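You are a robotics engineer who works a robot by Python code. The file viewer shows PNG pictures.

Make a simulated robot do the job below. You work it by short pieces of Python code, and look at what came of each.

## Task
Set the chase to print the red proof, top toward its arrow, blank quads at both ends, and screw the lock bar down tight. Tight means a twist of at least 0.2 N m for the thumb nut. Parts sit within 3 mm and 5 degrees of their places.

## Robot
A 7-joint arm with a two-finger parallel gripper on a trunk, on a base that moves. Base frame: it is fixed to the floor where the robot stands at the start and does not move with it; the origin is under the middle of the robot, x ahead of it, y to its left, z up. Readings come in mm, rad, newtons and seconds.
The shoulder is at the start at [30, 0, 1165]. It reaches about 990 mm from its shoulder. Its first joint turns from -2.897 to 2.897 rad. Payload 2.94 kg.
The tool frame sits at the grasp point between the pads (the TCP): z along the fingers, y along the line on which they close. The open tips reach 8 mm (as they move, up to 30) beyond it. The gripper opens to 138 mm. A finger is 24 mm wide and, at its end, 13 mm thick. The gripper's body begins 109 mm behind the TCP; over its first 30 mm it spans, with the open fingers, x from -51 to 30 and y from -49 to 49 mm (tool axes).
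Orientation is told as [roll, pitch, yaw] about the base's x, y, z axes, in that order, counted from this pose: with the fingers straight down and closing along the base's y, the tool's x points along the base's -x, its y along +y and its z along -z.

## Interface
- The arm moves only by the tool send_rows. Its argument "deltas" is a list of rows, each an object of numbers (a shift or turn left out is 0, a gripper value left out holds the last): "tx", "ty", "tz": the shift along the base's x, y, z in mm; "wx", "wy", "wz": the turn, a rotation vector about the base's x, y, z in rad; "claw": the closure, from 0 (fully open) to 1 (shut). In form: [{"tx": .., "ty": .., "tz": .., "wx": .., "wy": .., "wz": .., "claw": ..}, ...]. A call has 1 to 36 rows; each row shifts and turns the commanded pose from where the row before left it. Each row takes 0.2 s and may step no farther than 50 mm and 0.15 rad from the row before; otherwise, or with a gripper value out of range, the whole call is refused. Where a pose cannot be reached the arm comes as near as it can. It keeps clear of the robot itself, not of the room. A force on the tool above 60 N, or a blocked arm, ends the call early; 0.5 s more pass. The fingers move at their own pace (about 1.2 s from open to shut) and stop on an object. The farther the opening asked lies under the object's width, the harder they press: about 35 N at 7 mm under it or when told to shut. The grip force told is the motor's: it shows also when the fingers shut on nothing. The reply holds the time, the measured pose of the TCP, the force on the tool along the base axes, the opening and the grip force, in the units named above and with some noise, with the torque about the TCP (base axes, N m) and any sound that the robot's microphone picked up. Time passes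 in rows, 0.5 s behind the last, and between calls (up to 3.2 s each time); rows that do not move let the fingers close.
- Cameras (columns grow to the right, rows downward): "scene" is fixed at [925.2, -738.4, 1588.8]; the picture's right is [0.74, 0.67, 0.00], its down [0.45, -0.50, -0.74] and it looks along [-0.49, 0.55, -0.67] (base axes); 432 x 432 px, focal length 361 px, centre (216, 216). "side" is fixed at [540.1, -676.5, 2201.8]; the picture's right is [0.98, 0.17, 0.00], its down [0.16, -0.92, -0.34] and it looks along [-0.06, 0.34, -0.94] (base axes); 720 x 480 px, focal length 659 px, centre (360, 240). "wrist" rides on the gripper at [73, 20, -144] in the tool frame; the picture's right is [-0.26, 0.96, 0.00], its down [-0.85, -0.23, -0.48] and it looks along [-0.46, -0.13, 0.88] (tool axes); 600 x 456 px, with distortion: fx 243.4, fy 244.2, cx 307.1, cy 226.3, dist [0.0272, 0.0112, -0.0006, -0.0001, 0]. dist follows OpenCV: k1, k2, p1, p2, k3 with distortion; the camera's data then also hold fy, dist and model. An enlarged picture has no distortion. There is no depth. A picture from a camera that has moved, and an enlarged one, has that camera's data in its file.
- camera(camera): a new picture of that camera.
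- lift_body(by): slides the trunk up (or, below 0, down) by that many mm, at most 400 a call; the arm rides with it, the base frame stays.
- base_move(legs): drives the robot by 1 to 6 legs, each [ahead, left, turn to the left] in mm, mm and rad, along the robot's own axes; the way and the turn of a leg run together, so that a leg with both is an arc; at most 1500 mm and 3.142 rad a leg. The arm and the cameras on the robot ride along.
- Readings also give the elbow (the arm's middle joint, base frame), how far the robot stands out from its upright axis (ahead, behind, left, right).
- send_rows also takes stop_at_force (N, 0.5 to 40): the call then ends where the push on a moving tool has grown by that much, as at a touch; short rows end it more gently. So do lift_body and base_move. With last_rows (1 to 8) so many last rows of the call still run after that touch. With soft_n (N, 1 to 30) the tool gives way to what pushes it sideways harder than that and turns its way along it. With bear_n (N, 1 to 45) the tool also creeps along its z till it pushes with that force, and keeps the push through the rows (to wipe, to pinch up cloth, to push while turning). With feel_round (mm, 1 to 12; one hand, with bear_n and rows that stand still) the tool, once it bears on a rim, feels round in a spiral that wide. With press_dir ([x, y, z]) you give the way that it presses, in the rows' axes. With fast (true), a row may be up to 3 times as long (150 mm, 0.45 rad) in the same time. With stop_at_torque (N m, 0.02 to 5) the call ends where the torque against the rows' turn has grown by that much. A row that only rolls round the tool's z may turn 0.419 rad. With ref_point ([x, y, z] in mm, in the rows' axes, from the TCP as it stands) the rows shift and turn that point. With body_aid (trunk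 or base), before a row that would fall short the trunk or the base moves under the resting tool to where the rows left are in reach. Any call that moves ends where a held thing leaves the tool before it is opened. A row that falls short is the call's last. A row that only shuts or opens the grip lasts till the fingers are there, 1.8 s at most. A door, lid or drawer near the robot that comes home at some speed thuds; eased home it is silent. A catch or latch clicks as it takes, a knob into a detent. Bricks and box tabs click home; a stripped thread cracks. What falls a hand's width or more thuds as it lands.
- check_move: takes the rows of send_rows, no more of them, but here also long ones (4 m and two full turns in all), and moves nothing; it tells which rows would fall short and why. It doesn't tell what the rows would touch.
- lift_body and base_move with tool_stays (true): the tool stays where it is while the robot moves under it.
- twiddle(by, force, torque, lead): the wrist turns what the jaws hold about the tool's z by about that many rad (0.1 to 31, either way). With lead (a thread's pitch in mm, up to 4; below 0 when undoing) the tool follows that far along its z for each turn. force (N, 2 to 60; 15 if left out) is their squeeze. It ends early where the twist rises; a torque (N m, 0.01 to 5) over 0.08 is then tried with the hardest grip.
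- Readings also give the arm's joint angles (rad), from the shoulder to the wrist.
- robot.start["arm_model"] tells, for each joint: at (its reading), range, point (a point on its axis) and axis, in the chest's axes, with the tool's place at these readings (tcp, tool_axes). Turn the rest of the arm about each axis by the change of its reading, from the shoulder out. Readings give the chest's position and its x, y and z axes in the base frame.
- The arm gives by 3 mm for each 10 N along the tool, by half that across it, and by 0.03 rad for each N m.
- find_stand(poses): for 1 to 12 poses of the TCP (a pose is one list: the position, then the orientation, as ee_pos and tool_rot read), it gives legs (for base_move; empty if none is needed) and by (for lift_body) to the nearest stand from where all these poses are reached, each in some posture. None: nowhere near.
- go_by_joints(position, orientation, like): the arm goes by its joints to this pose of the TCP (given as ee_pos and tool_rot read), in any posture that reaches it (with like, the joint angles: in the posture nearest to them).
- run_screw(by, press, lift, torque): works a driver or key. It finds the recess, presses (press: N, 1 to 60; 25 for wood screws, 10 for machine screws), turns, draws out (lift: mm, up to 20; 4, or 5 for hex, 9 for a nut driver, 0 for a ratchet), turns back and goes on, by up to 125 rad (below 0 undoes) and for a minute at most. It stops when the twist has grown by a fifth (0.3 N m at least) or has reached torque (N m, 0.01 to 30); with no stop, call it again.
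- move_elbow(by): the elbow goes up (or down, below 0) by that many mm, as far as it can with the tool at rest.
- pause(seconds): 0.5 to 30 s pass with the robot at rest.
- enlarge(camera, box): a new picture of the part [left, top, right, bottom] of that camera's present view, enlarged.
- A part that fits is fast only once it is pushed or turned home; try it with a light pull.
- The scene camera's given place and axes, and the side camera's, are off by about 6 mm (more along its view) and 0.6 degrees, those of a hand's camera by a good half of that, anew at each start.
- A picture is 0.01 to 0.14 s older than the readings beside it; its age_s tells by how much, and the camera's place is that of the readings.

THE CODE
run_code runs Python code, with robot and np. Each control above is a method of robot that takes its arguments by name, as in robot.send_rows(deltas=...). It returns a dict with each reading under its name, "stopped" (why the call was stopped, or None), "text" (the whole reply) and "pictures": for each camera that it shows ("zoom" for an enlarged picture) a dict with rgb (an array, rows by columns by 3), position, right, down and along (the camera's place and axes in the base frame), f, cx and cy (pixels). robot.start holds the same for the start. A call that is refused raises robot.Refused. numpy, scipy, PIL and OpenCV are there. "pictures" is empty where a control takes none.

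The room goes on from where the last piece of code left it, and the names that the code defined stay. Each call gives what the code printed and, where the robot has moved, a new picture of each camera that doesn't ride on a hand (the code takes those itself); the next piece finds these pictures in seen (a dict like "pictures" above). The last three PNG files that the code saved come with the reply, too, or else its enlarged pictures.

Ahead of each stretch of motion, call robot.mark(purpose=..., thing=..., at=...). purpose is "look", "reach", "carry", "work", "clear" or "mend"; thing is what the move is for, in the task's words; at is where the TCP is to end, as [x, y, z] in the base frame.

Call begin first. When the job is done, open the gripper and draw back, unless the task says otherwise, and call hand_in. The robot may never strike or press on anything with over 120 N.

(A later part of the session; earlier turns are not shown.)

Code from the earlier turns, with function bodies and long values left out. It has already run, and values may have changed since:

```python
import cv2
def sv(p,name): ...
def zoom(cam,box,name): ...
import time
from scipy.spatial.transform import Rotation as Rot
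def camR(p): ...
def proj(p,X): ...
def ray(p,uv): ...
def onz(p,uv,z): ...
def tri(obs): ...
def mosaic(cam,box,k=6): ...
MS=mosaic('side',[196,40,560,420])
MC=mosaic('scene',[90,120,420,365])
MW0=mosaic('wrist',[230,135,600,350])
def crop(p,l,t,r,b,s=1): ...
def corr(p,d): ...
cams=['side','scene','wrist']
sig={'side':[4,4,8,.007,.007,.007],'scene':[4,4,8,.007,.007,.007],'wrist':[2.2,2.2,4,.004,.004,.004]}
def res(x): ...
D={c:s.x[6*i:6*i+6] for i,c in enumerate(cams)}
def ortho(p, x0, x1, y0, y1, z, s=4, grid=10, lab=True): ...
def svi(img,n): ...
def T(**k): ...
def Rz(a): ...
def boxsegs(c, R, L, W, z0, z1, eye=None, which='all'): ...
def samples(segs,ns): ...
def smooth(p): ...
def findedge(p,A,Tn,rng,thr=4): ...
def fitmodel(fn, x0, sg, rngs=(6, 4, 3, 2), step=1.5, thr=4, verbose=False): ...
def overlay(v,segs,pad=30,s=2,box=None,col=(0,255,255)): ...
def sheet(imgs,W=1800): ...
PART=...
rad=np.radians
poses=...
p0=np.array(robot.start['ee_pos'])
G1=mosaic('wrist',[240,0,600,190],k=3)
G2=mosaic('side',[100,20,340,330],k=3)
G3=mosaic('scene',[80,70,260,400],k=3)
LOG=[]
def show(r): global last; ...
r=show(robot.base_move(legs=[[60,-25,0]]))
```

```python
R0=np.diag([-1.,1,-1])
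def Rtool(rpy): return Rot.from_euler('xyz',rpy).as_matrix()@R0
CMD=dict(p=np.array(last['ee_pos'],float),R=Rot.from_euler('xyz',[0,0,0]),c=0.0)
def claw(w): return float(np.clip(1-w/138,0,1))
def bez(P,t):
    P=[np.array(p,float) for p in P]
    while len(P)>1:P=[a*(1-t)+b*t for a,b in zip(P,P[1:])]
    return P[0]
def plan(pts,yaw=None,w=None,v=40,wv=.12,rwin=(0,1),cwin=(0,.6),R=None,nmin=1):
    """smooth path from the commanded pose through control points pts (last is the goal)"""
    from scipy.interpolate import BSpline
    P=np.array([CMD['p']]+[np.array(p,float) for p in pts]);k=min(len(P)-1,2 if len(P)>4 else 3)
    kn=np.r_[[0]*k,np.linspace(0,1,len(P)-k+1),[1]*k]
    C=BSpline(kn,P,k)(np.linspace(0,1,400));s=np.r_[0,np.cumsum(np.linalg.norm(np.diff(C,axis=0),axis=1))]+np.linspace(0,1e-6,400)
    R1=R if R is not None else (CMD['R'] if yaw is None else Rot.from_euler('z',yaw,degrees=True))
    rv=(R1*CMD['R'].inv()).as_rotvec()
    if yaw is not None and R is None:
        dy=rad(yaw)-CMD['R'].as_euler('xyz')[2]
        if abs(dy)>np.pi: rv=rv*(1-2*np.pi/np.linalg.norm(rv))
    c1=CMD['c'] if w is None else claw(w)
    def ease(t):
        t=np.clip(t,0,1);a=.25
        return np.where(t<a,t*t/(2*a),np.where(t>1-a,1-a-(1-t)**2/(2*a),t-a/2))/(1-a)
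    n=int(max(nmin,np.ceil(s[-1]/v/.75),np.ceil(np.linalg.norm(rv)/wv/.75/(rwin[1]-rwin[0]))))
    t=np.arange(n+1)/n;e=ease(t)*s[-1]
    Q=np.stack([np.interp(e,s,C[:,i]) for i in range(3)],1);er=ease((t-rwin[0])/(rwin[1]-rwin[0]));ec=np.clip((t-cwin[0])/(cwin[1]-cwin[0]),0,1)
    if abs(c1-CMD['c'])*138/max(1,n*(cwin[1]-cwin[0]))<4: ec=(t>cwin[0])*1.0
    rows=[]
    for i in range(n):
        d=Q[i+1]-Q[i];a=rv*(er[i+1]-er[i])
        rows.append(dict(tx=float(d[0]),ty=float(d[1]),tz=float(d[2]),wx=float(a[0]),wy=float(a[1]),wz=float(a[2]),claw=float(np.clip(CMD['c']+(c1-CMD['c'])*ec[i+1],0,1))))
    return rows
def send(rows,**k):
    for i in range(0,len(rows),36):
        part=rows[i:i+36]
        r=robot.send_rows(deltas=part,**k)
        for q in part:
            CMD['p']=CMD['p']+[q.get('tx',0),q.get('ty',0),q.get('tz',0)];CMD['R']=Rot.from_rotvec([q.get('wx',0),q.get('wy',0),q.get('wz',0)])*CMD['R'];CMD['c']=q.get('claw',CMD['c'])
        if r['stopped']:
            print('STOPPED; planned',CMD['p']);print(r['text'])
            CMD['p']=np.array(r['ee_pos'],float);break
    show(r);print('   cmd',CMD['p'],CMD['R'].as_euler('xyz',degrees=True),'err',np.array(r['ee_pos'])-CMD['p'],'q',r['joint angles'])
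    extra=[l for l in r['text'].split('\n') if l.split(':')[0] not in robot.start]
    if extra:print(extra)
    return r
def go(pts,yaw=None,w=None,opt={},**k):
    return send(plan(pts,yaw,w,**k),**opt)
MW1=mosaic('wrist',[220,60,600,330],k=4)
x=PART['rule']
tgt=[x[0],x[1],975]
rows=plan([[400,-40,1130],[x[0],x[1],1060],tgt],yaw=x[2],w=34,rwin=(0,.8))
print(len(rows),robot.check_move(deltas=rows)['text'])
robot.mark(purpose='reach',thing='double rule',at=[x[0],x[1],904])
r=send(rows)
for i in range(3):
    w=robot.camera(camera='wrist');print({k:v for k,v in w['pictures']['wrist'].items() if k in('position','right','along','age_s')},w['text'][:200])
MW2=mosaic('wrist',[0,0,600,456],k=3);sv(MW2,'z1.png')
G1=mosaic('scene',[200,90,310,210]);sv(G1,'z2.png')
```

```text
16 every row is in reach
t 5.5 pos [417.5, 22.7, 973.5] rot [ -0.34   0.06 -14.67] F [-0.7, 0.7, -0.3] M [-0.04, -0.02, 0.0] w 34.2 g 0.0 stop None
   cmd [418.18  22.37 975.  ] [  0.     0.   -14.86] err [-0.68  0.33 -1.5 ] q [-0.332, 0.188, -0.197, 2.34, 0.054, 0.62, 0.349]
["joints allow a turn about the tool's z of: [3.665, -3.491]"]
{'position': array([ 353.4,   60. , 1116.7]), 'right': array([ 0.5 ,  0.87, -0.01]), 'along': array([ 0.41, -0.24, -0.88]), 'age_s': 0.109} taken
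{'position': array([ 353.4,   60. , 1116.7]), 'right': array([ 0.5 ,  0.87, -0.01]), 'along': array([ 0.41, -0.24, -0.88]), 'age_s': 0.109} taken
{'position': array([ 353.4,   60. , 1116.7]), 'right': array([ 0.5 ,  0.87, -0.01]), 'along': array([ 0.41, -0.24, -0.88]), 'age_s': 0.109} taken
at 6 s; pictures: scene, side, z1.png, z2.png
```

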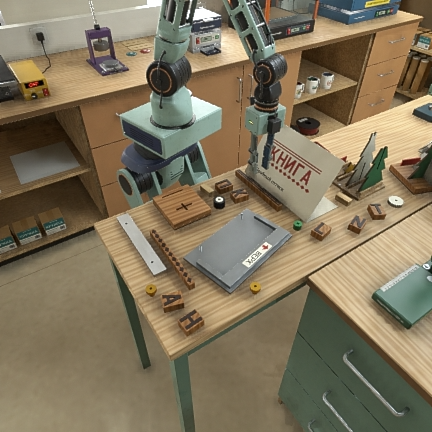

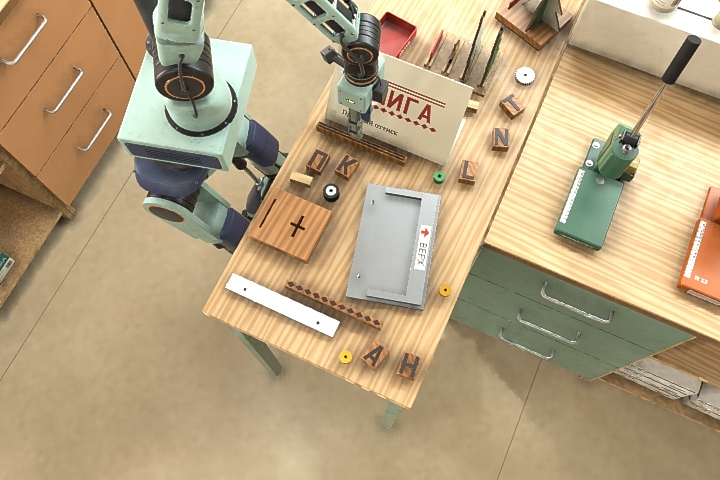

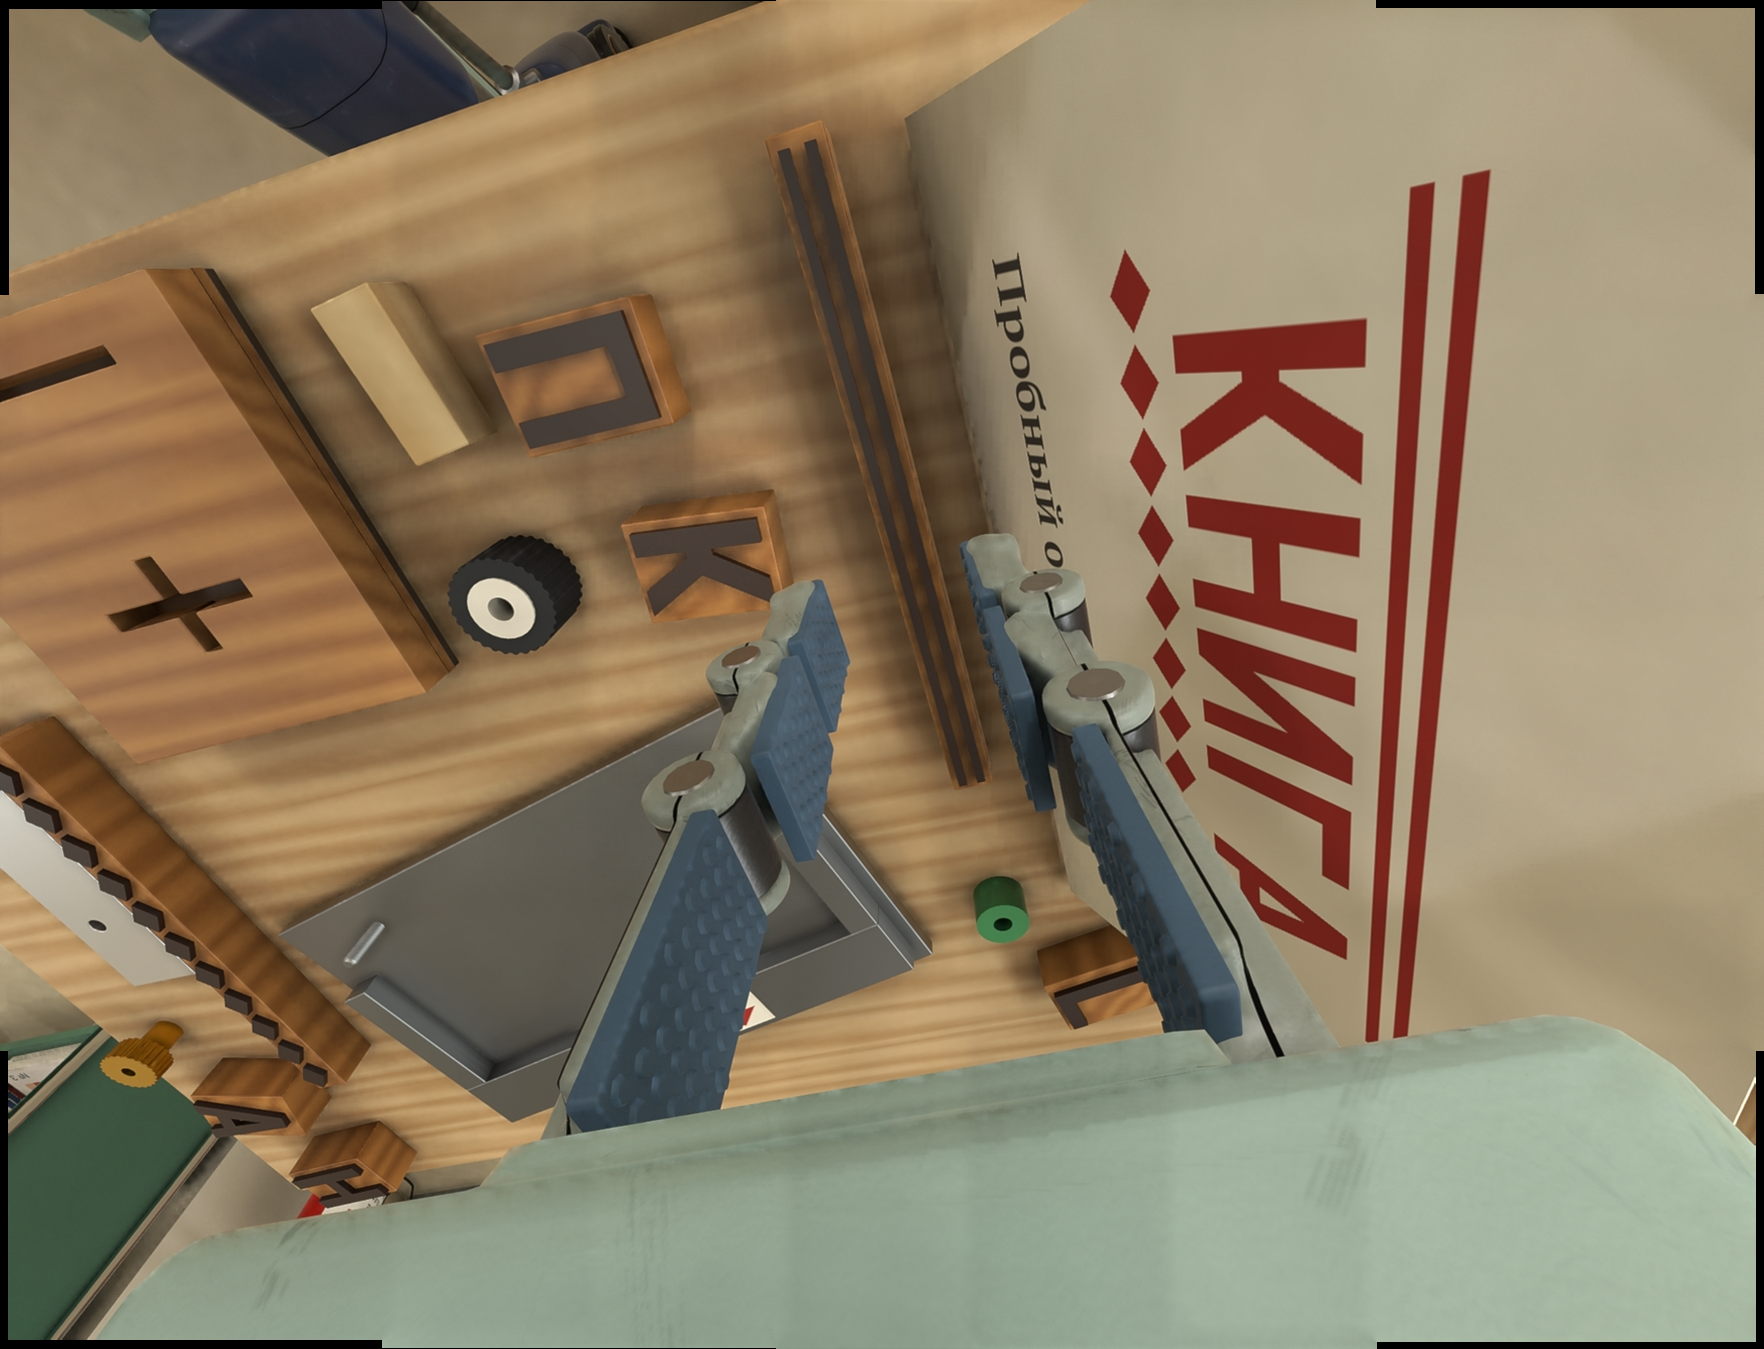

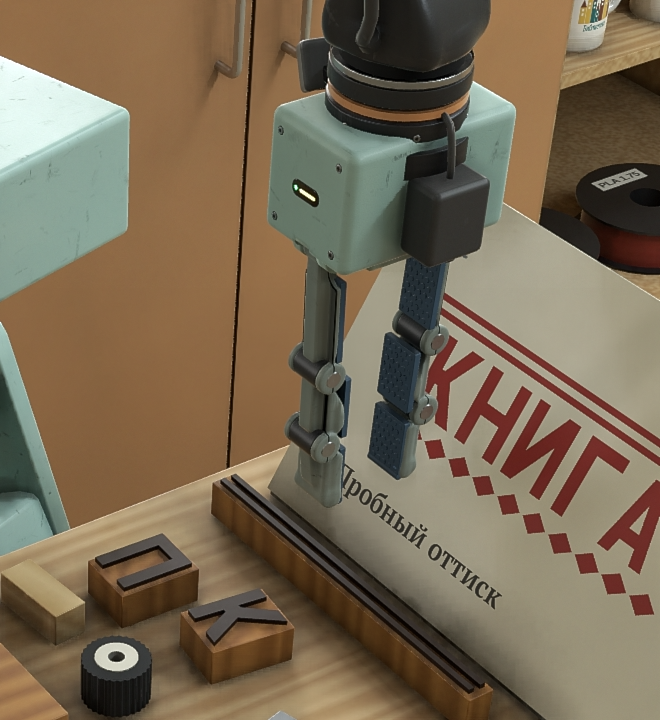

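```python
src=r'''
V={}   # all model values
def setv(**k): V.update({a:float(b) for a,b in k.items()})
def g6(v,n): return np.array([v.get(n+str(i),0.) for i in range(6)])
def B(c,R,lo,hi,kind='box',solid=True): return dict(c=np.array(c,float),R=R,lo=np.array(lo,float),hi=np.array(hi,float),kind=kind,solid=solid)
DIM=dict(rule='r',dia='r',N='t',L='t',K='t',H='t',A='t',P='t',T='t',q1='q',q2='q',bar='b',wood='w')
def dims(v,n):
    d=DIM[n];return v[d+'L'],v[d+'W'],v[d+'H']
def chaseframe(v): return np.array([v['ch.x'],v['ch.y'],v['zt']+v['plate']]),Rz(v['ch.a'])
def partboxes(v,n,c,R):
    if n in('n1','n2'):
        r=v['nR'];h=v['nH'];q=v['nr']
        return [B(c,R,[-r,-r,h-11],[r,r,h],'circle',False),B(c,R,[-q,-q,0],[q,q,h],'circle',False)]
    L,W,H=dims(v,n);o=[B(c,R,[-L/2,-W/2,0],[L/2,W/2,H],'top' if n=='wood' else 'box')]
    if n=='bar':
        q=v['holeR']
        for s in(-1,1):o.append(B(c+R@[s*v['studY'],-v['holeO'],0],R,[-q,-q,0],[q,q,H],'circle',False))
    if DIM[n] in 'tr': o.append(B(c,R,[-L/2+2.8,-W/2+2.8,0],[L/2-2.8,W/2-2.8,H+2.6],'none'))
    return o
def objboxes(v,n,view=None):
    if n=='ch':
        c,R=chaseframe(v);w=v['inW']/2;t=v['wallT'];h=v['wallH'];q=v['studR']
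        o=[B(c,R,[-v['plB'],-v['plW']/2,-v['plate']],[v['plF'],v['plW']/2,0]),B(c,R,[0,-w-t,0],[v['topT'],w+t,h],'top'),
           B(c,R,[-v['wallL'],w,0],[0,w+t,h],'nobot'),B(c,R,[-v['wallL'],-w-t,0],[0,-w,h],'nobot'),B(c,R,[v['lab0'],-v['labW']/2,0],[v['lab1'],v['labW']/2,h+.15],'top',False)]
        for s in(-1,1):o.append(B(c+R@[-v['studU'],s*v['studY'],0],R,[-q,-q,0],[q,q,v['studH']],'cyl',False))
        return o
    if n.startswith('held:'):
        n=n[5:];p,Rt=toolpose(v,view);h=g6(v,'h_'+n+'.');R=Rt@R0   # axes of the upright hand
        return partboxes(v,n,p+R@h[:3],R@Rot.from_euler('xyz',h[3:],degrees=True).as_matrix())
    if n in('hand','pads'):
        p,Rt=toolpose(v,view);w=view['w']/2;tip=v['tip']+tipoff(view['w']);o=[]
        for s in(-1,1):
            if n=='pads':
                y=sorted([s*(w+v['padO']),s*(w+v['padO']+v['padT'])]);o.append(B(p,Rt,[-v['padW']/2,y[0],tip-v['padL']],[v['padW']/2,y[1],tip]))
                y=sorted([s*(w+4),s*(w+13)]);o.append(B(p,Rt,[-11,y[0],tip-70],[11,y[1],tip],'none'))
                y=sorted([s*(w),s*(w+20)]);o.append(B(p,Rt,[-12,y[0],-110],[12,y[1],tip-v['padL']-3],'none'))
            else:
                y=sorted([s*(w-.5),s*(w+15)]);o.append(B(p,Rt,[-13,y[0],-40],[13,y[1],tip+1],'none'))
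                y=sorted([s*(w+1),s*(w+24)]);o.append(B(p,Rt,[-15,y[0],-52],[15,y[1],tip-22],'none'))
                for k in range(4):
                    m=w+(20-w)*(k+.5)/4;y=sorted([s*(m-3),s*(m+23)]);o.append(B(p,Rt,[-14,y[0],-45-17*(k+1)],[14,y[1],-45-17*k],'none'))
        o.append(B(p,Rt,[-52,-50,-330],[31,50,-107],'none'))
        return o
    return partboxes(v,n.split('@')[0],np.array([v[n+'.x'],v[n+'.y'],v['zt']+(v['plate'] if '@' in n else 0)+v.get(n+'.z',0)]),Rz(v.get(n+'.a',0)))
def tipoff(w): return np.sqrt(68.**2-((w-38)/2)**2)-68
def toolpose(v,view):
    d=g6(v,view['name']+'.');return view['tp']+d[:3],Rot.from_rotvec(d[3:]).as_matrix()@view['tR']
def camof(v,view):
    p=view['pic']
    if p['cam']=='wrist':
        tp,tR=toolpose(v,view);A=tR@view['tR'].T;p=dict(p)
        p['position']=tp+A@(p['position']-view['tp'])
        for k in('right','down','along'):p[k]=A@p[k]
    q=corr(p,g6(v,p['cam']));q['f']=q['f']*(1+v.get(p['cam']+'F',0));return q
def mkview(name,pic,objs,r=None):
    r=r or last
    return dict(name=name,pic=pic,objs=list(objs),tp=np.array(r['ee_pos'],float),tR=Rtool(r['tool_rot']),w=r['width'])
def boxsamples(b,eye,step):
    S=[];Tn=[];sz=b['hi']-b['lo'];e=(eye-b['c'])@b['R'];k=b['kind']
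    if k=='none':return np.zeros((0,3)),np.zeros((0,3))
    if k=='circle':
        a=np.linspace(0,2*np.pi,32,endpoint=False)
        return np.stack([.5+.5*np.cos(a),.5+.5*np.sin(a),a*0+1],1),np.stack([-np.sin(a),np.cos(a),a*0],1)
    if k=='cyl':
        a=np.arctan2(e[1],e[0]);t=np.linspace(.15,.9,12)
        for s in(-1,1):
            aa=a+s*np.arccos(min(1,sz[0]/2/np.hypot(e[0],e[1])));S.append(np.stack([t*0+.5+.5*np.cos(aa),t*0+.5+.5*np.sin(aa),t],1));Tn.append(np.tile([0,0,1.],(12,1)))
        return np.concatenate(S),np.concatenate(Tn)
    for ax in range(3):
        a,c=[i for i in range(3) if i!=ax]
        for sa in(0,1):
            for sb in(0,1):
                top=ax!=2 and sb==1
                if (k=='top' and not top) or (k=='nobot' and ax!=2 and not top):continue
                n=int(np.clip(sz[ax]/step,3,50));s=np.zeros((n,3));s[:,a]=sa;s[:,c]=sb;m=min(.12,2/sz[ax]);s[:,ax]=np.linspace(m,1-m,n)
                S.append(s);Tn.append(np.tile(np.eye(3)[ax],(n,1)))
    return np.concatenate(S),np.concatenate(Tn)
def bpts(b,S): return b['c']+(b['lo']+S*(b['hi']-b['lo']))@b['R'].T
def hidden(X,eye,boxes):
    h=np.zeros(len(X),bool)
    for b in boxes:
        if not b['solid']:continue
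        o=(X-b['c'])@b['R'];d=(eye-X)@b['R'];d=np.where(np.abs(d)<1e-9,1e-9,d)
        t1=(b['lo']+.05-o)/d;t2=(b['hi']-.05-o)/d
        tn=np.minimum(t1,t2).max(1);tf=np.maximum(t1,t2).min(1)
        h|=(tn<tf)&(tf>0)&(tn<1)
    return h
def allboxes(v,view): return [b for n in view['objs'] for b in objboxes(v,n,view)]
def visible(v,view,step=1.5):
    cam=camof(v,view);bs=allboxes(v,view);out=[]
    for b in bs:
        S,Tn=boxsamples(b,cam['position'],step);X=bpts(b,S);ok=~hidden(X,cam['position'],bs)&((X-cam['position'])@cam['along']>30)
        out.append((S[ok],X[ok],Tn[ok]@b['R'].T))
    return cam,out
def fit(views,free,rngs=(8,5,3,2),prior=None,thr=4,quiet=False,extra=None):
    keys=list(free);sg=np.array([free[k] for k in keys],float);x=np.array([V.get(k,0.) for k in keys])
    x0=np.array([(prior or {}).get(k,a) for k,a in zip(keys,x)])
    for rng in rngs:
        v={**V,**dict(zip(keys,x))};data=[]
        for view in views:
            cam,o=visible(v,view);SS=[];E=[];N=[]
            for S,X,Tn in o:
                if len(S)==0:SS.append(S);continue
                e,n,ok=findedge(cam,X,Tn,rng,thr);SS.append(S[ok]);E.append(e[ok]);N.append(n[ok])
            data.append((SS,np.concatenate(E),np.concatenate(N)))
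        def r(x):
            v={**V,**dict(zip(keys,x))};o=[]
            for view,(SS,E,N) in zip(views,data):
                X=np.concatenate([bpts(b,S) for b,S in zip(allboxes(v,view),SS) if len(S)])
                o.append(((proj(camof(v,view),X)-E)*N).sum(1))
            if extra:o.append(extra(v))
            return np.concatenate(o)
        r0=r(x);J=np.stack([(r(x+np.eye(len(x))[i]*sg[i]*1e-3)-r0)/1e-3 for i in range(len(x))],1)
        d=np.zeros(len(x));c=max(rng/4,.6);ne=sum(len(a[1]) for a in data)
        for it in range(25):
            e=r0+J@d;w=.25/(1+(e/c)**2);w[ne:]=1
            Hs=J.T@(J*w[:,None])+np.eye(len(x));d=-np.linalg.solve(Hs,J.T@(w*r0)+(x-x0)/sg)
        x=x+d*sg
    V.update(dict(zip(keys,map(float,x))));sd=np.sqrt(np.diag(np.linalg.inv(Hs)))*sg
    if not quiet:
        i=0
        for view,dd in zip(views,data):
            n=len(dd[1]);print(view['name'],view['pic']['cam'],n,'med px %.2f'%np.median(np.abs(e[i:i+n])),end='; ');i+=n
        print()
    return dict(zip(keys,sd))
def draw(view,box=None,s=1,step=1.5,around=None,rad_=60):
    cam,o=visible(V,view,step);H,W=cam['rgb'].shape[:2]
    if around is not None:
        u=proj(cam,around);k=rad_*cam['f']/((np.array(around)-cam['position'])@cam['along']);box=(int(max(0,u[0]-k)),int(max(0,u[1]-k)),int(min(W,u[0]+k)),int(min(H,u[1]+k)))
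    q=crop(cam,*(box or (0,0,W,H)),s);img=q['rgb'].copy()
    for S,X,Tn in o:
        for u in proj(q,X):
            if 0<u[0]<img.shape[1] and 0<u[1]<img.shape[0]:cv2.circle(img,(int(u[0]*16),int(u[1]*16)),14,(0,255,255),-1,cv2.LINE_AA,4)
    return img
def f6(n,a,b): return {n+str(i):(a if i<3 else b) for i in range(6)}
def f3(n,a=3,b=3): return {n+'.x':a,n+'.y':a,n+'.a':b}
def pv(keys,sd=None): print(', '.join('%s %.2f'%(k,V[k])+('(%.2f)'%sd[k] if sd and k in sd else '') for k in keys))
'''
exec(src)
setv(zt=861.7,plate=8,inW=223.5,wallT=13,wallH=11.2,studR=2.9,plB=122,plF=41,plW=263,topT=33.5,wallL=80.3,lab0=8.4,lab1=30.2,labW=100,studU=103.6,studY=85,studH=21.5,
 rL=219.5,rW=15.6,rH=20.5,tL=47.7,tW=35.7,tH=20.5,qL=47.7,qW=19.5,qH=18.2,bL=249.5,bW=35,bH=10,holeR=3.6,holeO=3.8,wL=139.4,wW=123.5,wH=23.8,nR=12.8,nH=22.8,nr=3.1,tip=30,padO=0,padT=3,padW=23,padL=28)
V.update({'ch.x':570.9,'ch.y':-202.9,'ch.a':-.52,'wood.x':302.3,'wood.y':-198.4,'wood.a':-15,'n1.x':470,'n1.y':-459.7,'n2.x':648.6,'n2.y':-288.6,'P.x':331.5,'P.y':-39.3,'P.a':73.5,'T.x':745,'T.y':177.5,'T.a':-45})
for n,x in PART.items():V.update({n+'.x':x[0],n+'.y':x[1],n+'.a':x[2]})
for c in cams:V.update({c+str(i):D[c][i] for i in range(6)})
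ALL=['ch','wood','n1','n2','P','T']+list(PART)
vS=mkview('s0',MS,ALL);vC=mkview('c0',MC,ALL)
vW0=mkview('w0',MW0,ALL+['hand'],robot.start);vW1=mkview('w1',MW1,ALL+['hand'],LOG[0]);vW2=mkview('w2',MW2,[o for o in ALL if o not in('q2','N','T')]+['hand'])
svi(draw(vW2),'z1.png')
```

```text
at 6 s; pictures: z1.png
```

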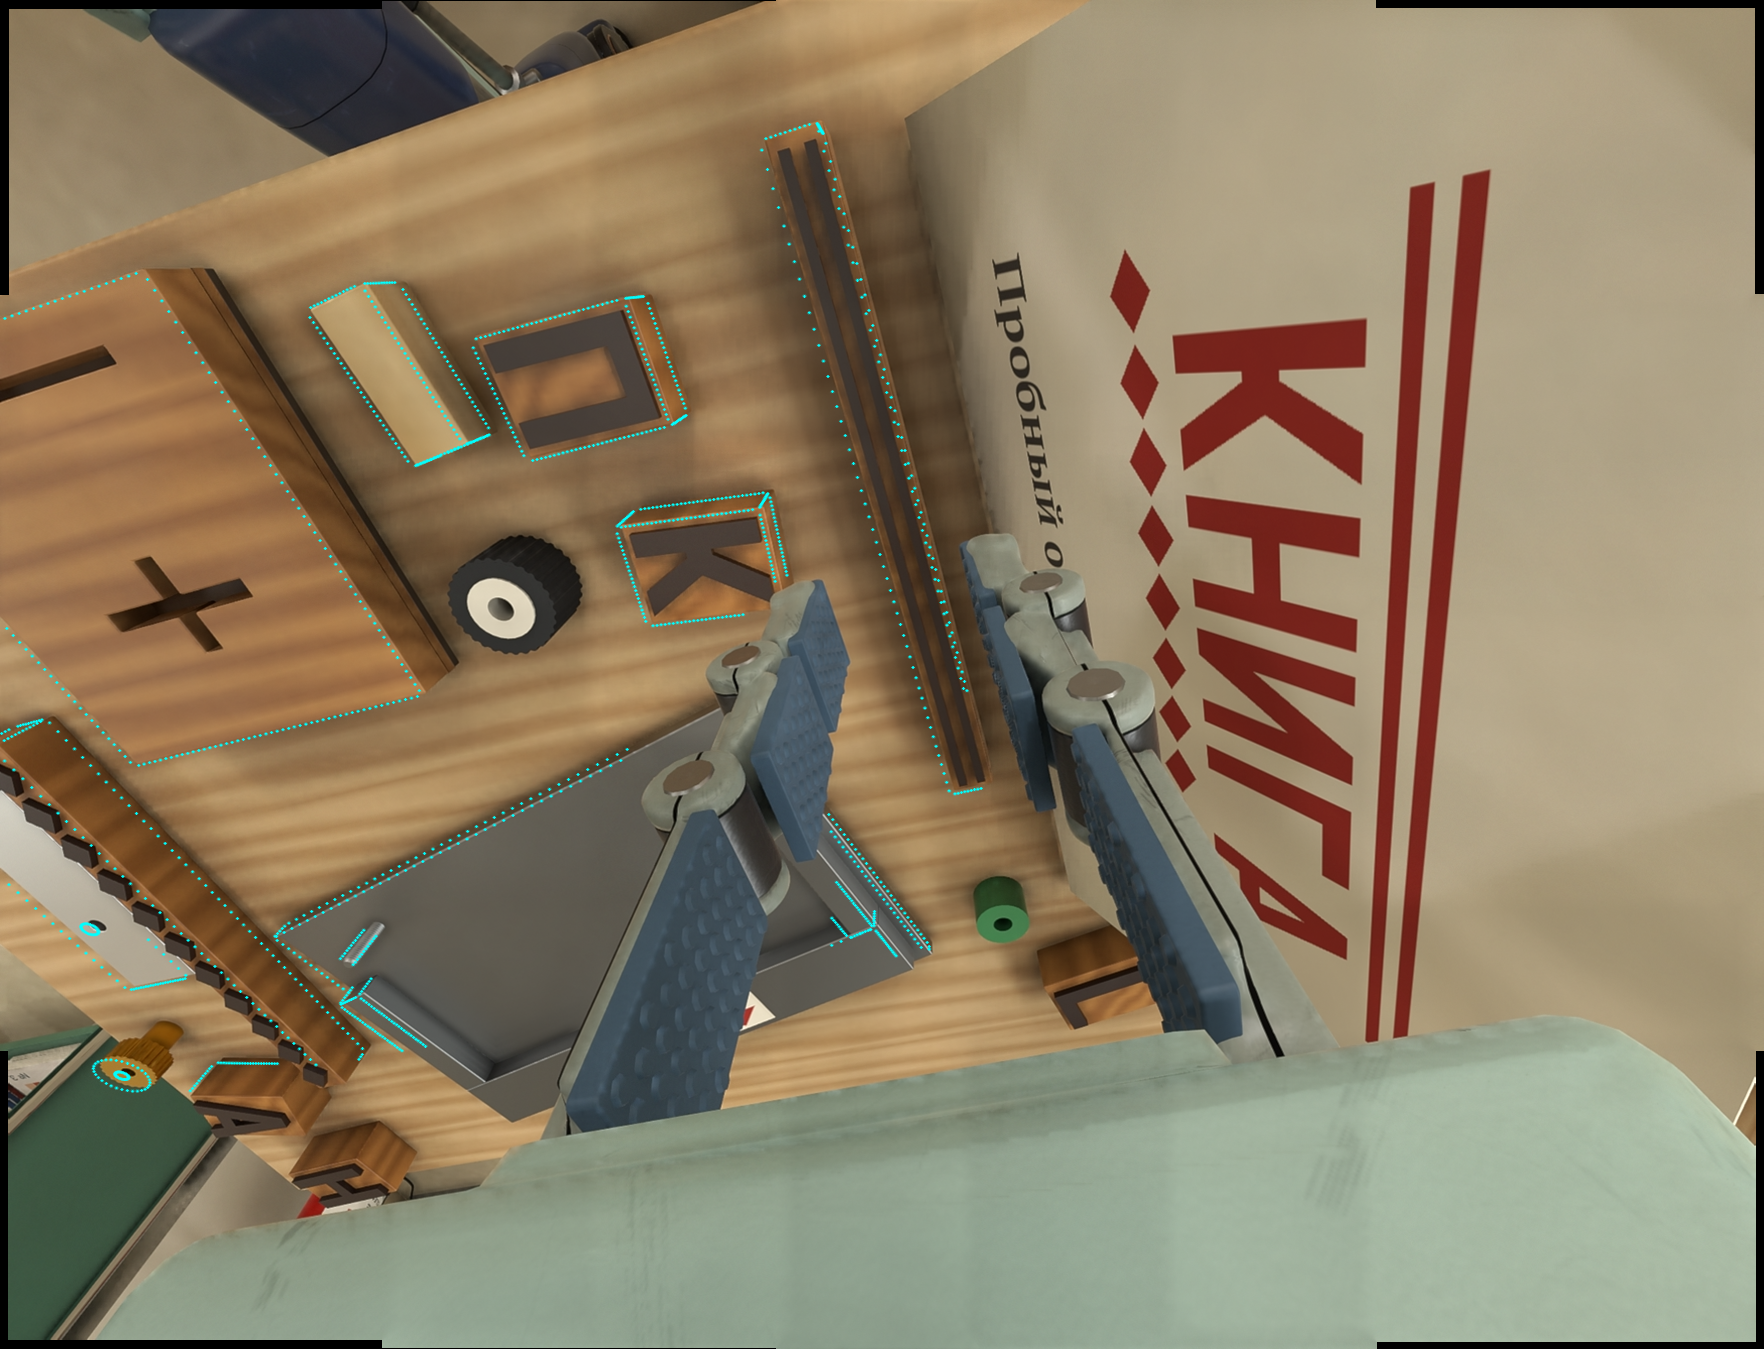

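```python
src=src.replace("[31,50,-107]","[30.5,50,-117]").replace("V={}   # all model values","")
exec(src)
t=time.time()
fit([vW2],f6('w2.',5,.02),rngs=(12,8,5,3));fit([vW1],f6('w1.',5,.02),rngs=(8,5,3));fit([vW0],f6('w0.',5,.02),rngs=(5,3))
for n in('w0.','w1.','w2.'):print(n,g6(V,n)[:3],np.degrees(g6(V,n)[3:]))
def camfree():
    fr={}
    for c in cams:fr.update({c+str(i):sig[c][i] for i in range(6)})
    return fr
DIMK='plate inW wallT wallH studR plB plF plW topT wallL lab0 lab1 labW studU studY rL rW rH tL tW tH qL qW qH bL bW bH holeR holeO wL wW wH nR nH nr'.split()
fr=camfree()
for n in('w0.','w1.','w2.'):fr.update(f6(n,.3,.001))
pri={k:0 for k in fr}
for n in ALL:fr.update(f3(n,10,5))
fr.update({k:1 for k in DIMK});fr['zt']=10
sd=fit([vS,vC,vW0,vW1,vW2],fr,rngs=(3,3,2),prior=pri);print(time.time()-t)
for n in cams+['w0.','w1.','w2.']:print(n,g6(V,n)[:3],np.degrees(g6(V,n)[3:]),g6(sd,n)[:3])
pv(['zt']+DIMK,sd)
for n in ALL:pv(f3(n),sd)
vC2=mkview('w2',G1,['pads']);vP2=mkview('w2',mosaic('wrist',[235,165,385,270]),['pads']);vS2=mkview('w2',mosaic('side',[300,75,420,155]),['pads'])
tp=np.array(last['ee_pos'])-[0,0,15]
svi(sheet([draw(vP2,s=1.5),draw(vC2,around=tp,rad_=40,s=4),draw(vS2,around=tp,rad_=40,s=4)]),'z1.png')
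```

```text
w2 wrist 1662 med px 0.65; 
w1 wrist 2091 med px 0.54; 
w0 wrist 1645 med px 0.58; 
w0. [-0.55  0.26 -0.77] [-0.04 -0.15 -0.  ]
w1. [-1.34  0.09 -1.37] [-0.1  -0.2   0.13]
w2. [-0.55 -1.58  0.32] [-0.2  -0.32 -0.07]
s0 side 3585 med px 0.29; c0 scene 3532 med px 0.27; w0 wrist 1658 med px 0.30; w1 wrist 2125 med px 0.32; w2 wrist 1673 med px 0.30; 
2.911168336868286
side [ 0.64  1.67 -5.23] [-0.27 -0.09 -0.04] [1.56 1.74 2.62]
scene [ 0.88 -1.68 -1.52] [-0.34  0.04 -0.45] [1.14 2.05 1.88]
wrist [ 0.32 -1.28 -0.07] [-0.14  0.41  0.02] [1.57 1.64 2.35]
w0. [ 0.   -0.07 -0.25] [ 0.06  0.03 -0.02] [0.22 0.23 0.22]
w1. [-0.14  0.06 -0.56] [-0.05  0.05  0.11] [0.22 0.22 0.21]
w2. [ 0.12 -0.01  0.81] [-0.01 -0.09 -0.08] [0.28 0.28 0.23]
zt 860.37(2.48), plate 8.98(0.11), inW 223.55(0.25), wallT 13.67(0.07), wallH 11.36(0.11), studR 2.48(0.08), plB 122.83(0.16), plF 41.15(0.11), plW 264.23(0.28), topT 34.03(0.11), wallL 80.49(0.15), lab0 8.32(0.11), lab1 30.52(0.12), labW 100.48(0.24), studU 103.47(0.16), studY 85.14(0.11), rL 220.02(0.25), rW 15.90(0.07), rH 21.20(0.09), tL 47.78(0.07), tW 35.81(0.06), tH 21.37(0.07), qL 47.84(0.11), qW 19.71(0.09), qH 19.42(0.11), bL 250.33(0.28), bW 35.20(0.08), bH 10.54(0.11), holeR 3.52(0.05), holeO 3.57(0.08), wL 139.88(0.17), wW 123.95(0.15), wH 25.16(0.10), nR 12.71(0.07), nH 23.91(0.10), nr 3.13(0.06)
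ch.x 571.86(1.29), ch.y -201.66(1.25), ch.a -0.37(0.08)
wood.x 302.17(1.40), wood.y -197.88(1.44), wood.a -14.79(0.09)
n1.x 471.63(1.23), n1.y -459.76(1.26), n1.a -0.00(5.00)
n2.x 650.28(1.22), n2.y -287.52(1.19), n2.a 0.00(5.00)
P.x 331.17(1.48), P.y -38.02(1.47), P.a 72.84(0.16)
T.x 746.10(1.52), T.y 180.32(1.37), T.a -44.83(0.27)
rule.x 418.30(1.49), rule.y 24.28(1.44), rule.a -14.68(0.09)
N.x 728.75(1.45), N.y 89.63(1.33), N.a 94.70(0.20)
L.x 666.22(1.39), L.y -5.37(1.30), L.a -92.36(0.20)
K.x 397.69(1.45), K.y -40.14(1.42), K.a -112.13(0.19)
q1.x 303.15(1.47), q1.y -86.74(1.47), q1.a -9.12(0.20)
q2.x 644.98(1.53), q2.y 167.14(1.40), q2.a -8.79(0.39)
H.x 599.58(1.18), H.y -454.05(1.18), H.a 79.99(0.17)
A.x 529.00(1.21), A.y -444.56(1.23), A.a 59.01(0.18)
dia.x 426.33(1.27), dia.y -355.50(1.31), dia.a -14.71(0.08)
bar.x 320.86(1.32), bar.y -373.65(1.38), bar.a -14.87(0.08)
at 6 s; pictures: z1.png
```

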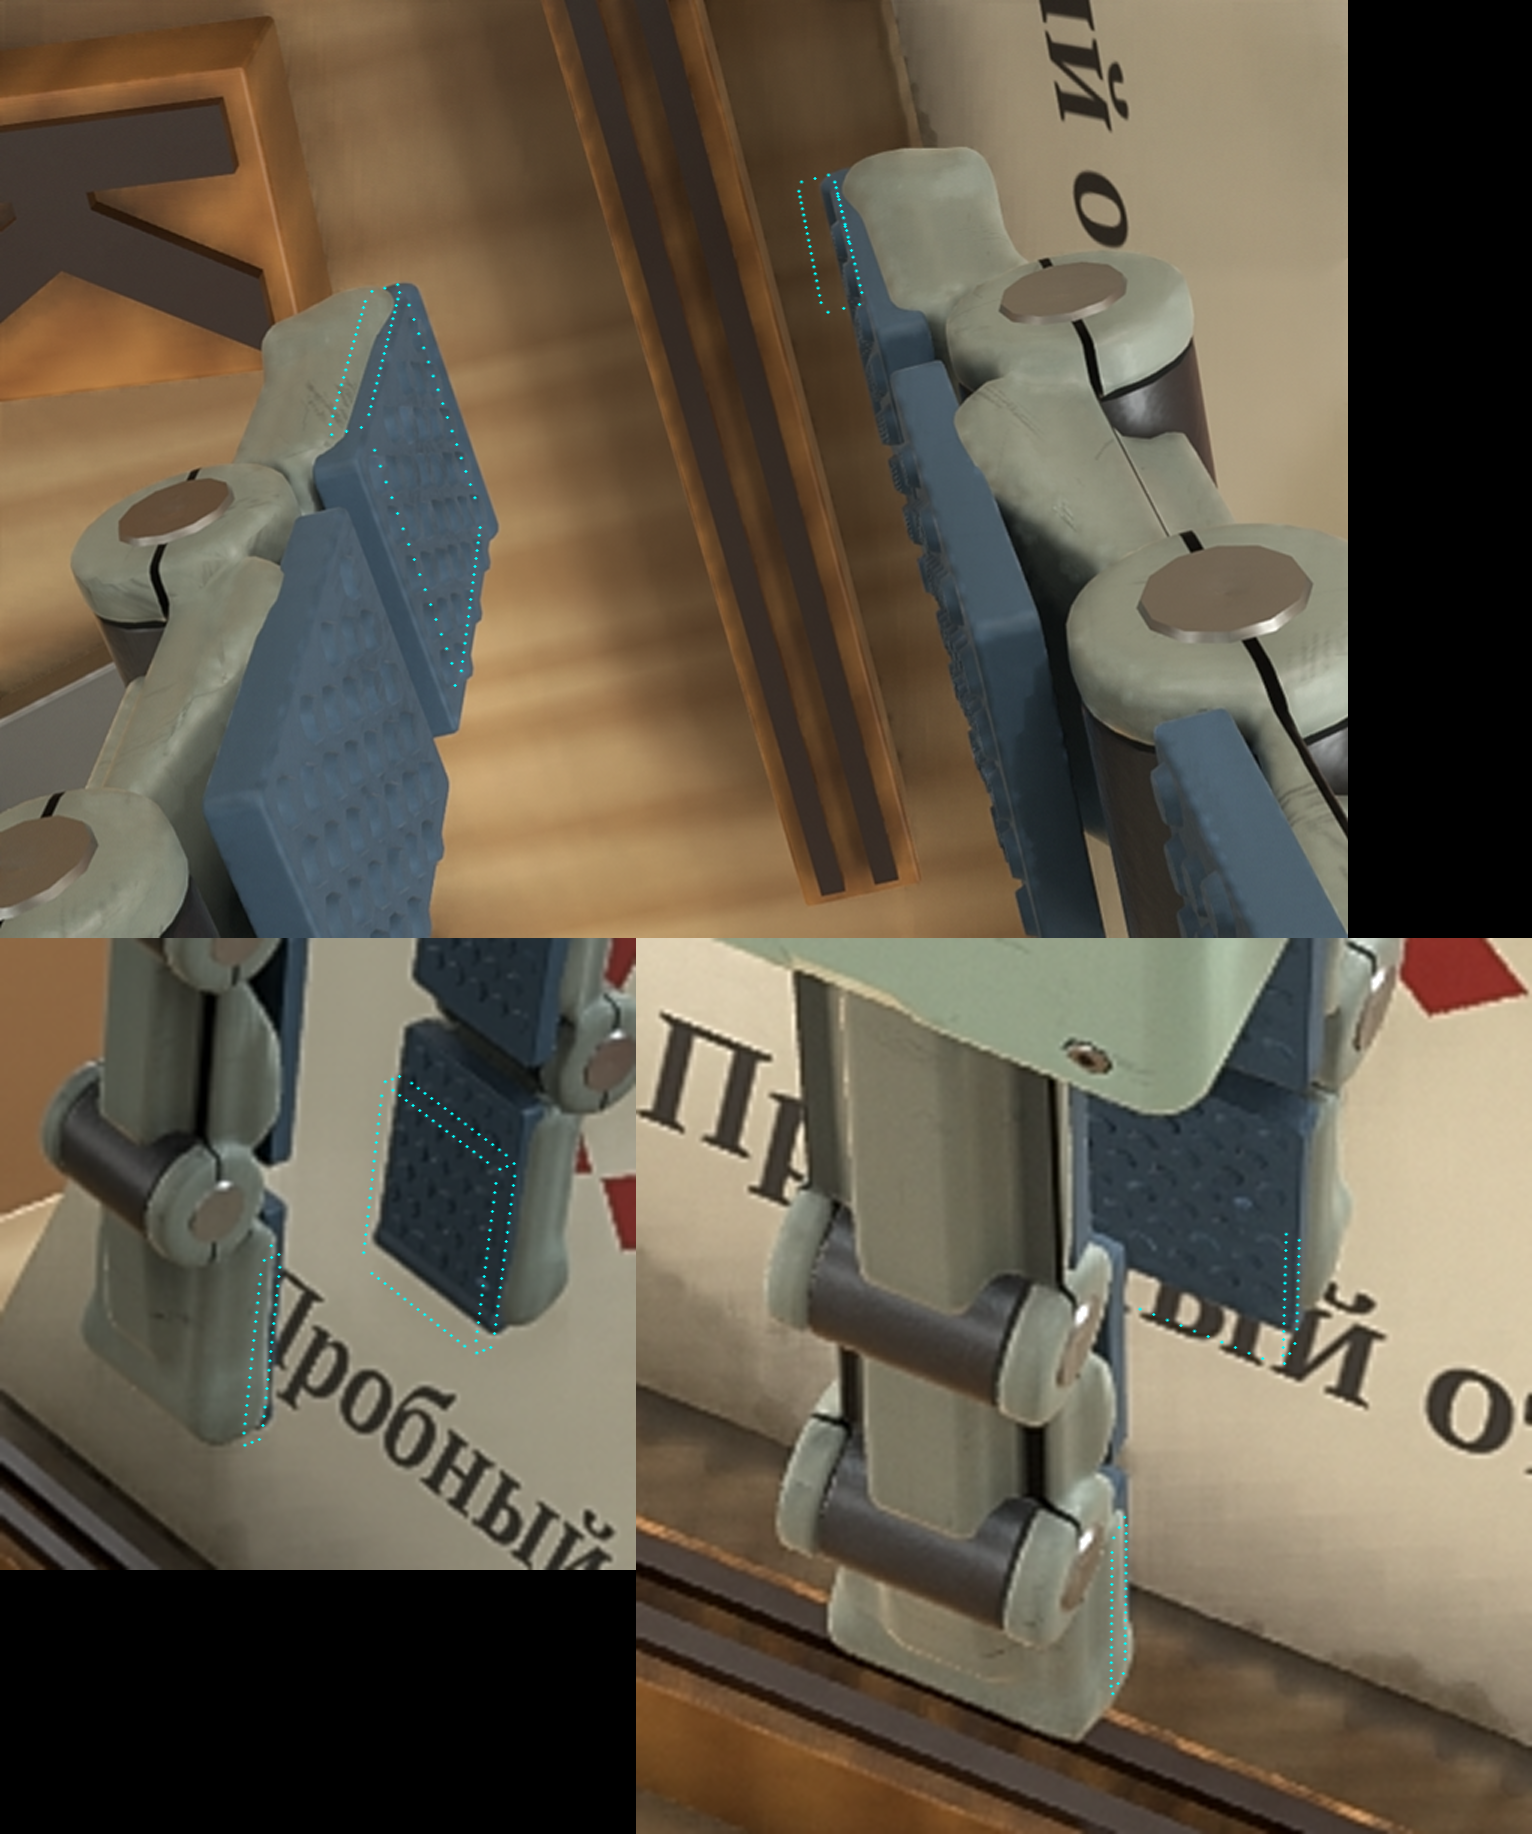

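```python
src=src.replace("p,Rt=toolpose(v,view);w=view['w']/2;","p,Rt=toolpose(v,view);p=p+Rt@g6(v,'pg')[:3];w=view['w']/2;")
exec(src)
setv(padL=32,pg0=0,pg1=1.8,pg2=-2.5,padT=4)
sd=fit([vP2,vC2,vS2],dict(pg0=3,pg1=3,pg2=3,padO=1,padW=1,padL=3,padT=1),rngs=(8,6,4,3,3))
pv(sd,sd)
svi(sheet([draw(vP2,s=1.5),draw(vC2,around=tp,rad_=40,s=4),draw(vS2,around=tp,rad_=40,s=4)]),'z1.png')
```

```text
w2 wrist 84 med px 0.43; w2 scene 154 med px 0.92; w2 side 89 med px 0.63; 
pg0 0.12(0.09), pg1 1.79(0.04), pg2 -2.58(0.24), padO 0.05(0.05), padW 24.10(0.18), padL 34.26(0.31), padT 2.67(0.08)
at 6 s; pictures: z1.png
```

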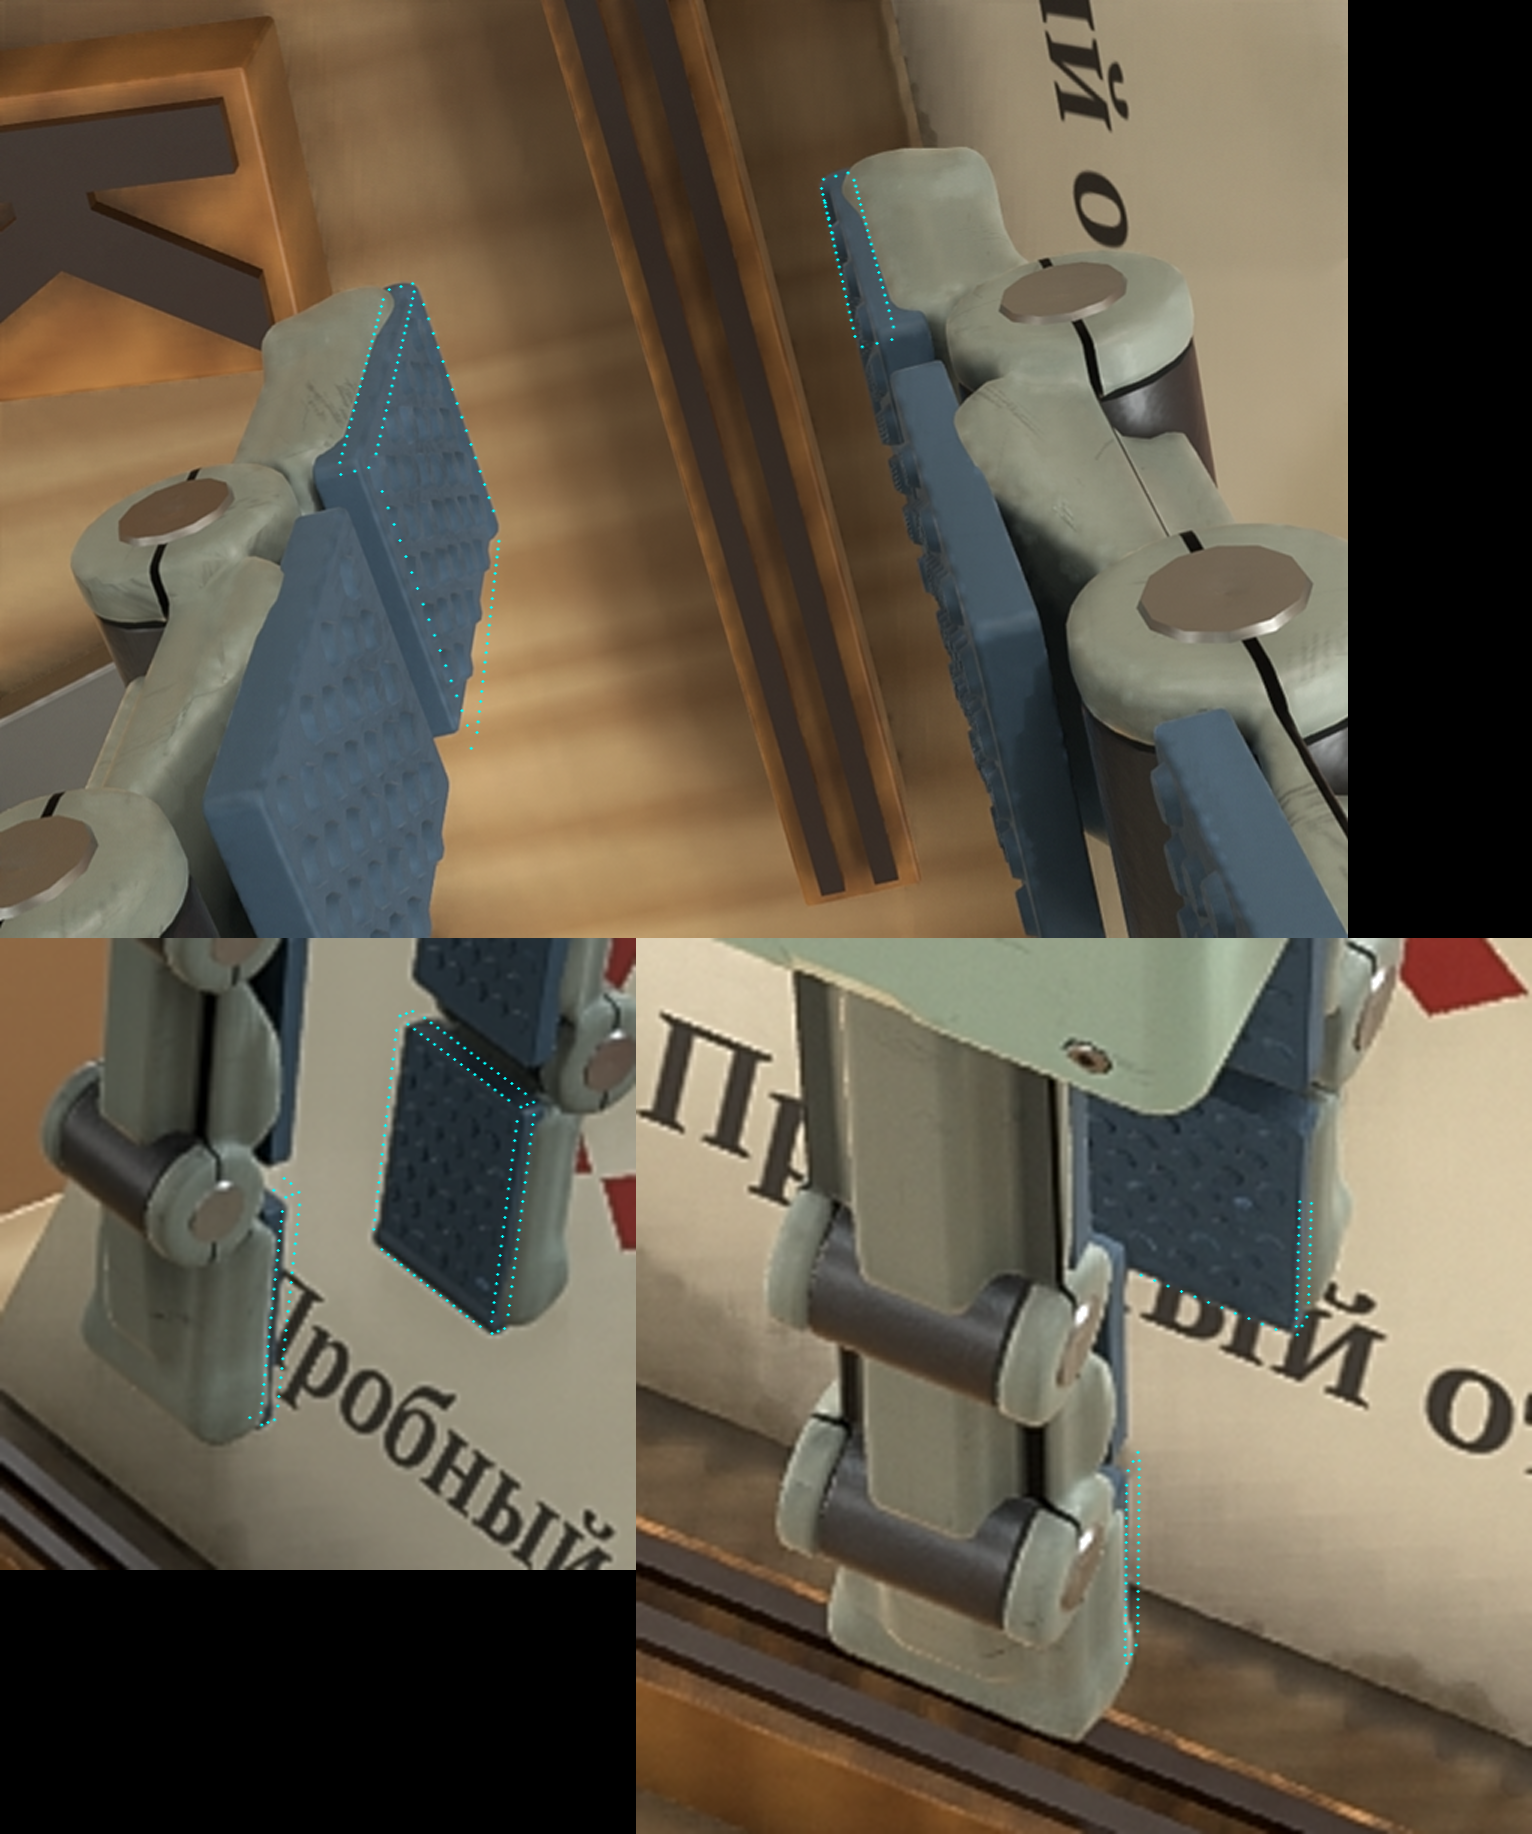

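```python
old="y=sorted([s*(w+v['padO']),s*(w+v['padO']+v['padT'])]);o.append(B(p,Rt,[-v['padW']/2,y[0],tip-v['padL']],[v['padW']/2,y[1],tip]))"
new="y=sorted([0,s*v['padT']]);o.append(B(p+Rt@[0,s*(w+v['padO']),tip],Rt@Rot.from_euler('x',s*v['toe'],degrees=True).as_matrix(),[-v['padW']/2,y[0],-v['padL']],[v['padW']/2,y[1],0]))"
assert old in src;src=src.replace(old,new);exec(src)
setv(toe=2.5,padL=32.5)
sd=fit([vP2,vC2,vS2],dict(pg0=3,pg1=3,pg2=3,padO=1,padW=1,padL=3,padT=1,toe=2),rngs=(6,4,3,3));pv(sd,sd)
svi(sheet([draw(vP2,s=1.2),draw(vC2,around=tp,rad_=40,s=4)]),'z1.png')
def gauge(g):
    # move the whole map and all cameras by g (base axes, at the present yaw)
    for k in list(V):
        if k.endswith('.x'):V[k]+=g[0]
        if k.endswith('.y'):V[k]+=g[1]
    V['zt']+=g[2]
    for c,p in(('side',MS),('scene',MC),('wrist',MW2)):
        d=g@camR(p)
        for i in range(3):V[c+str(i)]+=d[i]
V['tip']=29;V['pg2']+=1
gauge(-vP2['tR']@g6(V,'pg')[:3]);setv(pg0=0,pg1=0,pg2=0)
VIEWSALL=[vS,vC,vW0,vW1,vW2,vP2,vC2,vS2]
sd=fit(VIEWSALL,fr,rngs=(3,3,2),prior=pri)
for n in cams+['w0.','w1.','w2.']:print(n,g6(V,n)[:3],np.degrees(g6(V,n)[3:]),g6(sd,n)[:3])
pv(['zt']+DIMK,sd)
for n in ['ch','rule']:pv(f3(n),sd)
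```

```text
w2 wrist 126 med px 0.92; w2 scene 157 med px 0.46; w2 side 91 med px 0.72; 
pg0 0.23(0.09), pg1 1.78(0.04), pg2 -2.46(0.25), padO 0.07(0.06), padW 23.83(0.14), padL 32.97(0.39), padT 1.69(0.08), toe 2.87(0.20)
s0 side 3583 med px 0.30; c0 scene 3530 med px 0.27; w0 wrist 1721 med px 0.34; w1 wrist 2152 med px 0.31; w2 wrist 1693 med px 0.29; w2 wrist 106 med px 0.70; w2 scene 145 med px 0.32; w2 side 87 med px 0.79; 
side [ 1.01  2.95 -5.14] [-0.3  -0.11 -0.1 ] [1.09 1.13 0.97]
scene [ 0.73  0.15 -1.95] [-0.35 -0.01 -0.49] [0.87 0.56 0.77]
wrist [-1.34 -1.29  1.36] [-0.13  0.43 -0.03] [0.13 0.16 0.24]
w0. [-0.04 -0.13 -0.23] [ 0.04  0.04 -0.02] [0.22 0.22 0.22]
w1. [-0.21 -0.05 -0.57] [-0.05  0.04  0.11] [0.22 0.22 0.21]
w2. [0.23 0.19 0.79] [ 0.   -0.1  -0.08] [0.27 0.27 0.23]
zt 858.86(0.32), plate 9.03(0.11), inW 223.60(0.20), wallT 13.68(0.07), wallH 11.39(0.11), studR 2.47(0.08), plB 122.89(0.14), plF 41.20(0.11), plW 264.35(0.22), topT 34.06(0.11), wallL 80.50(0.14), lab0 8.38(0.11), lab1 30.64(0.11), labW 100.56(0.23), studU 103.47(0.15), studY 85.17(0.09), rL 220.11(0.19), rW 15.97(0.06), rH 21.29(0.09), tL 47.81(0.06), tW 35.82(0.05), tH 21.40(0.07), qL 47.87(0.10), qW 19.72(0.09), qH 19.46(0.10), bL 250.44(0.21), bW 35.22(0.08), bH 10.60(0.10), holeR 3.52(0.05), holeO 3.56(0.08), wL 139.94(0.13), wW 123.99(0.12), wH 25.21(0.10), nR 12.71(0.06), nH 23.94(0.10), nr 3.13(0.06)
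ch.x 572.01(0.31), ch.y -203.19(0.32), ch.a -0.31(0.05)
rule.x 418.19(0.30), rule.y 22.70(0.28), rule.a -14.60(0.07)
at 6 s; pictures: z1.png
```

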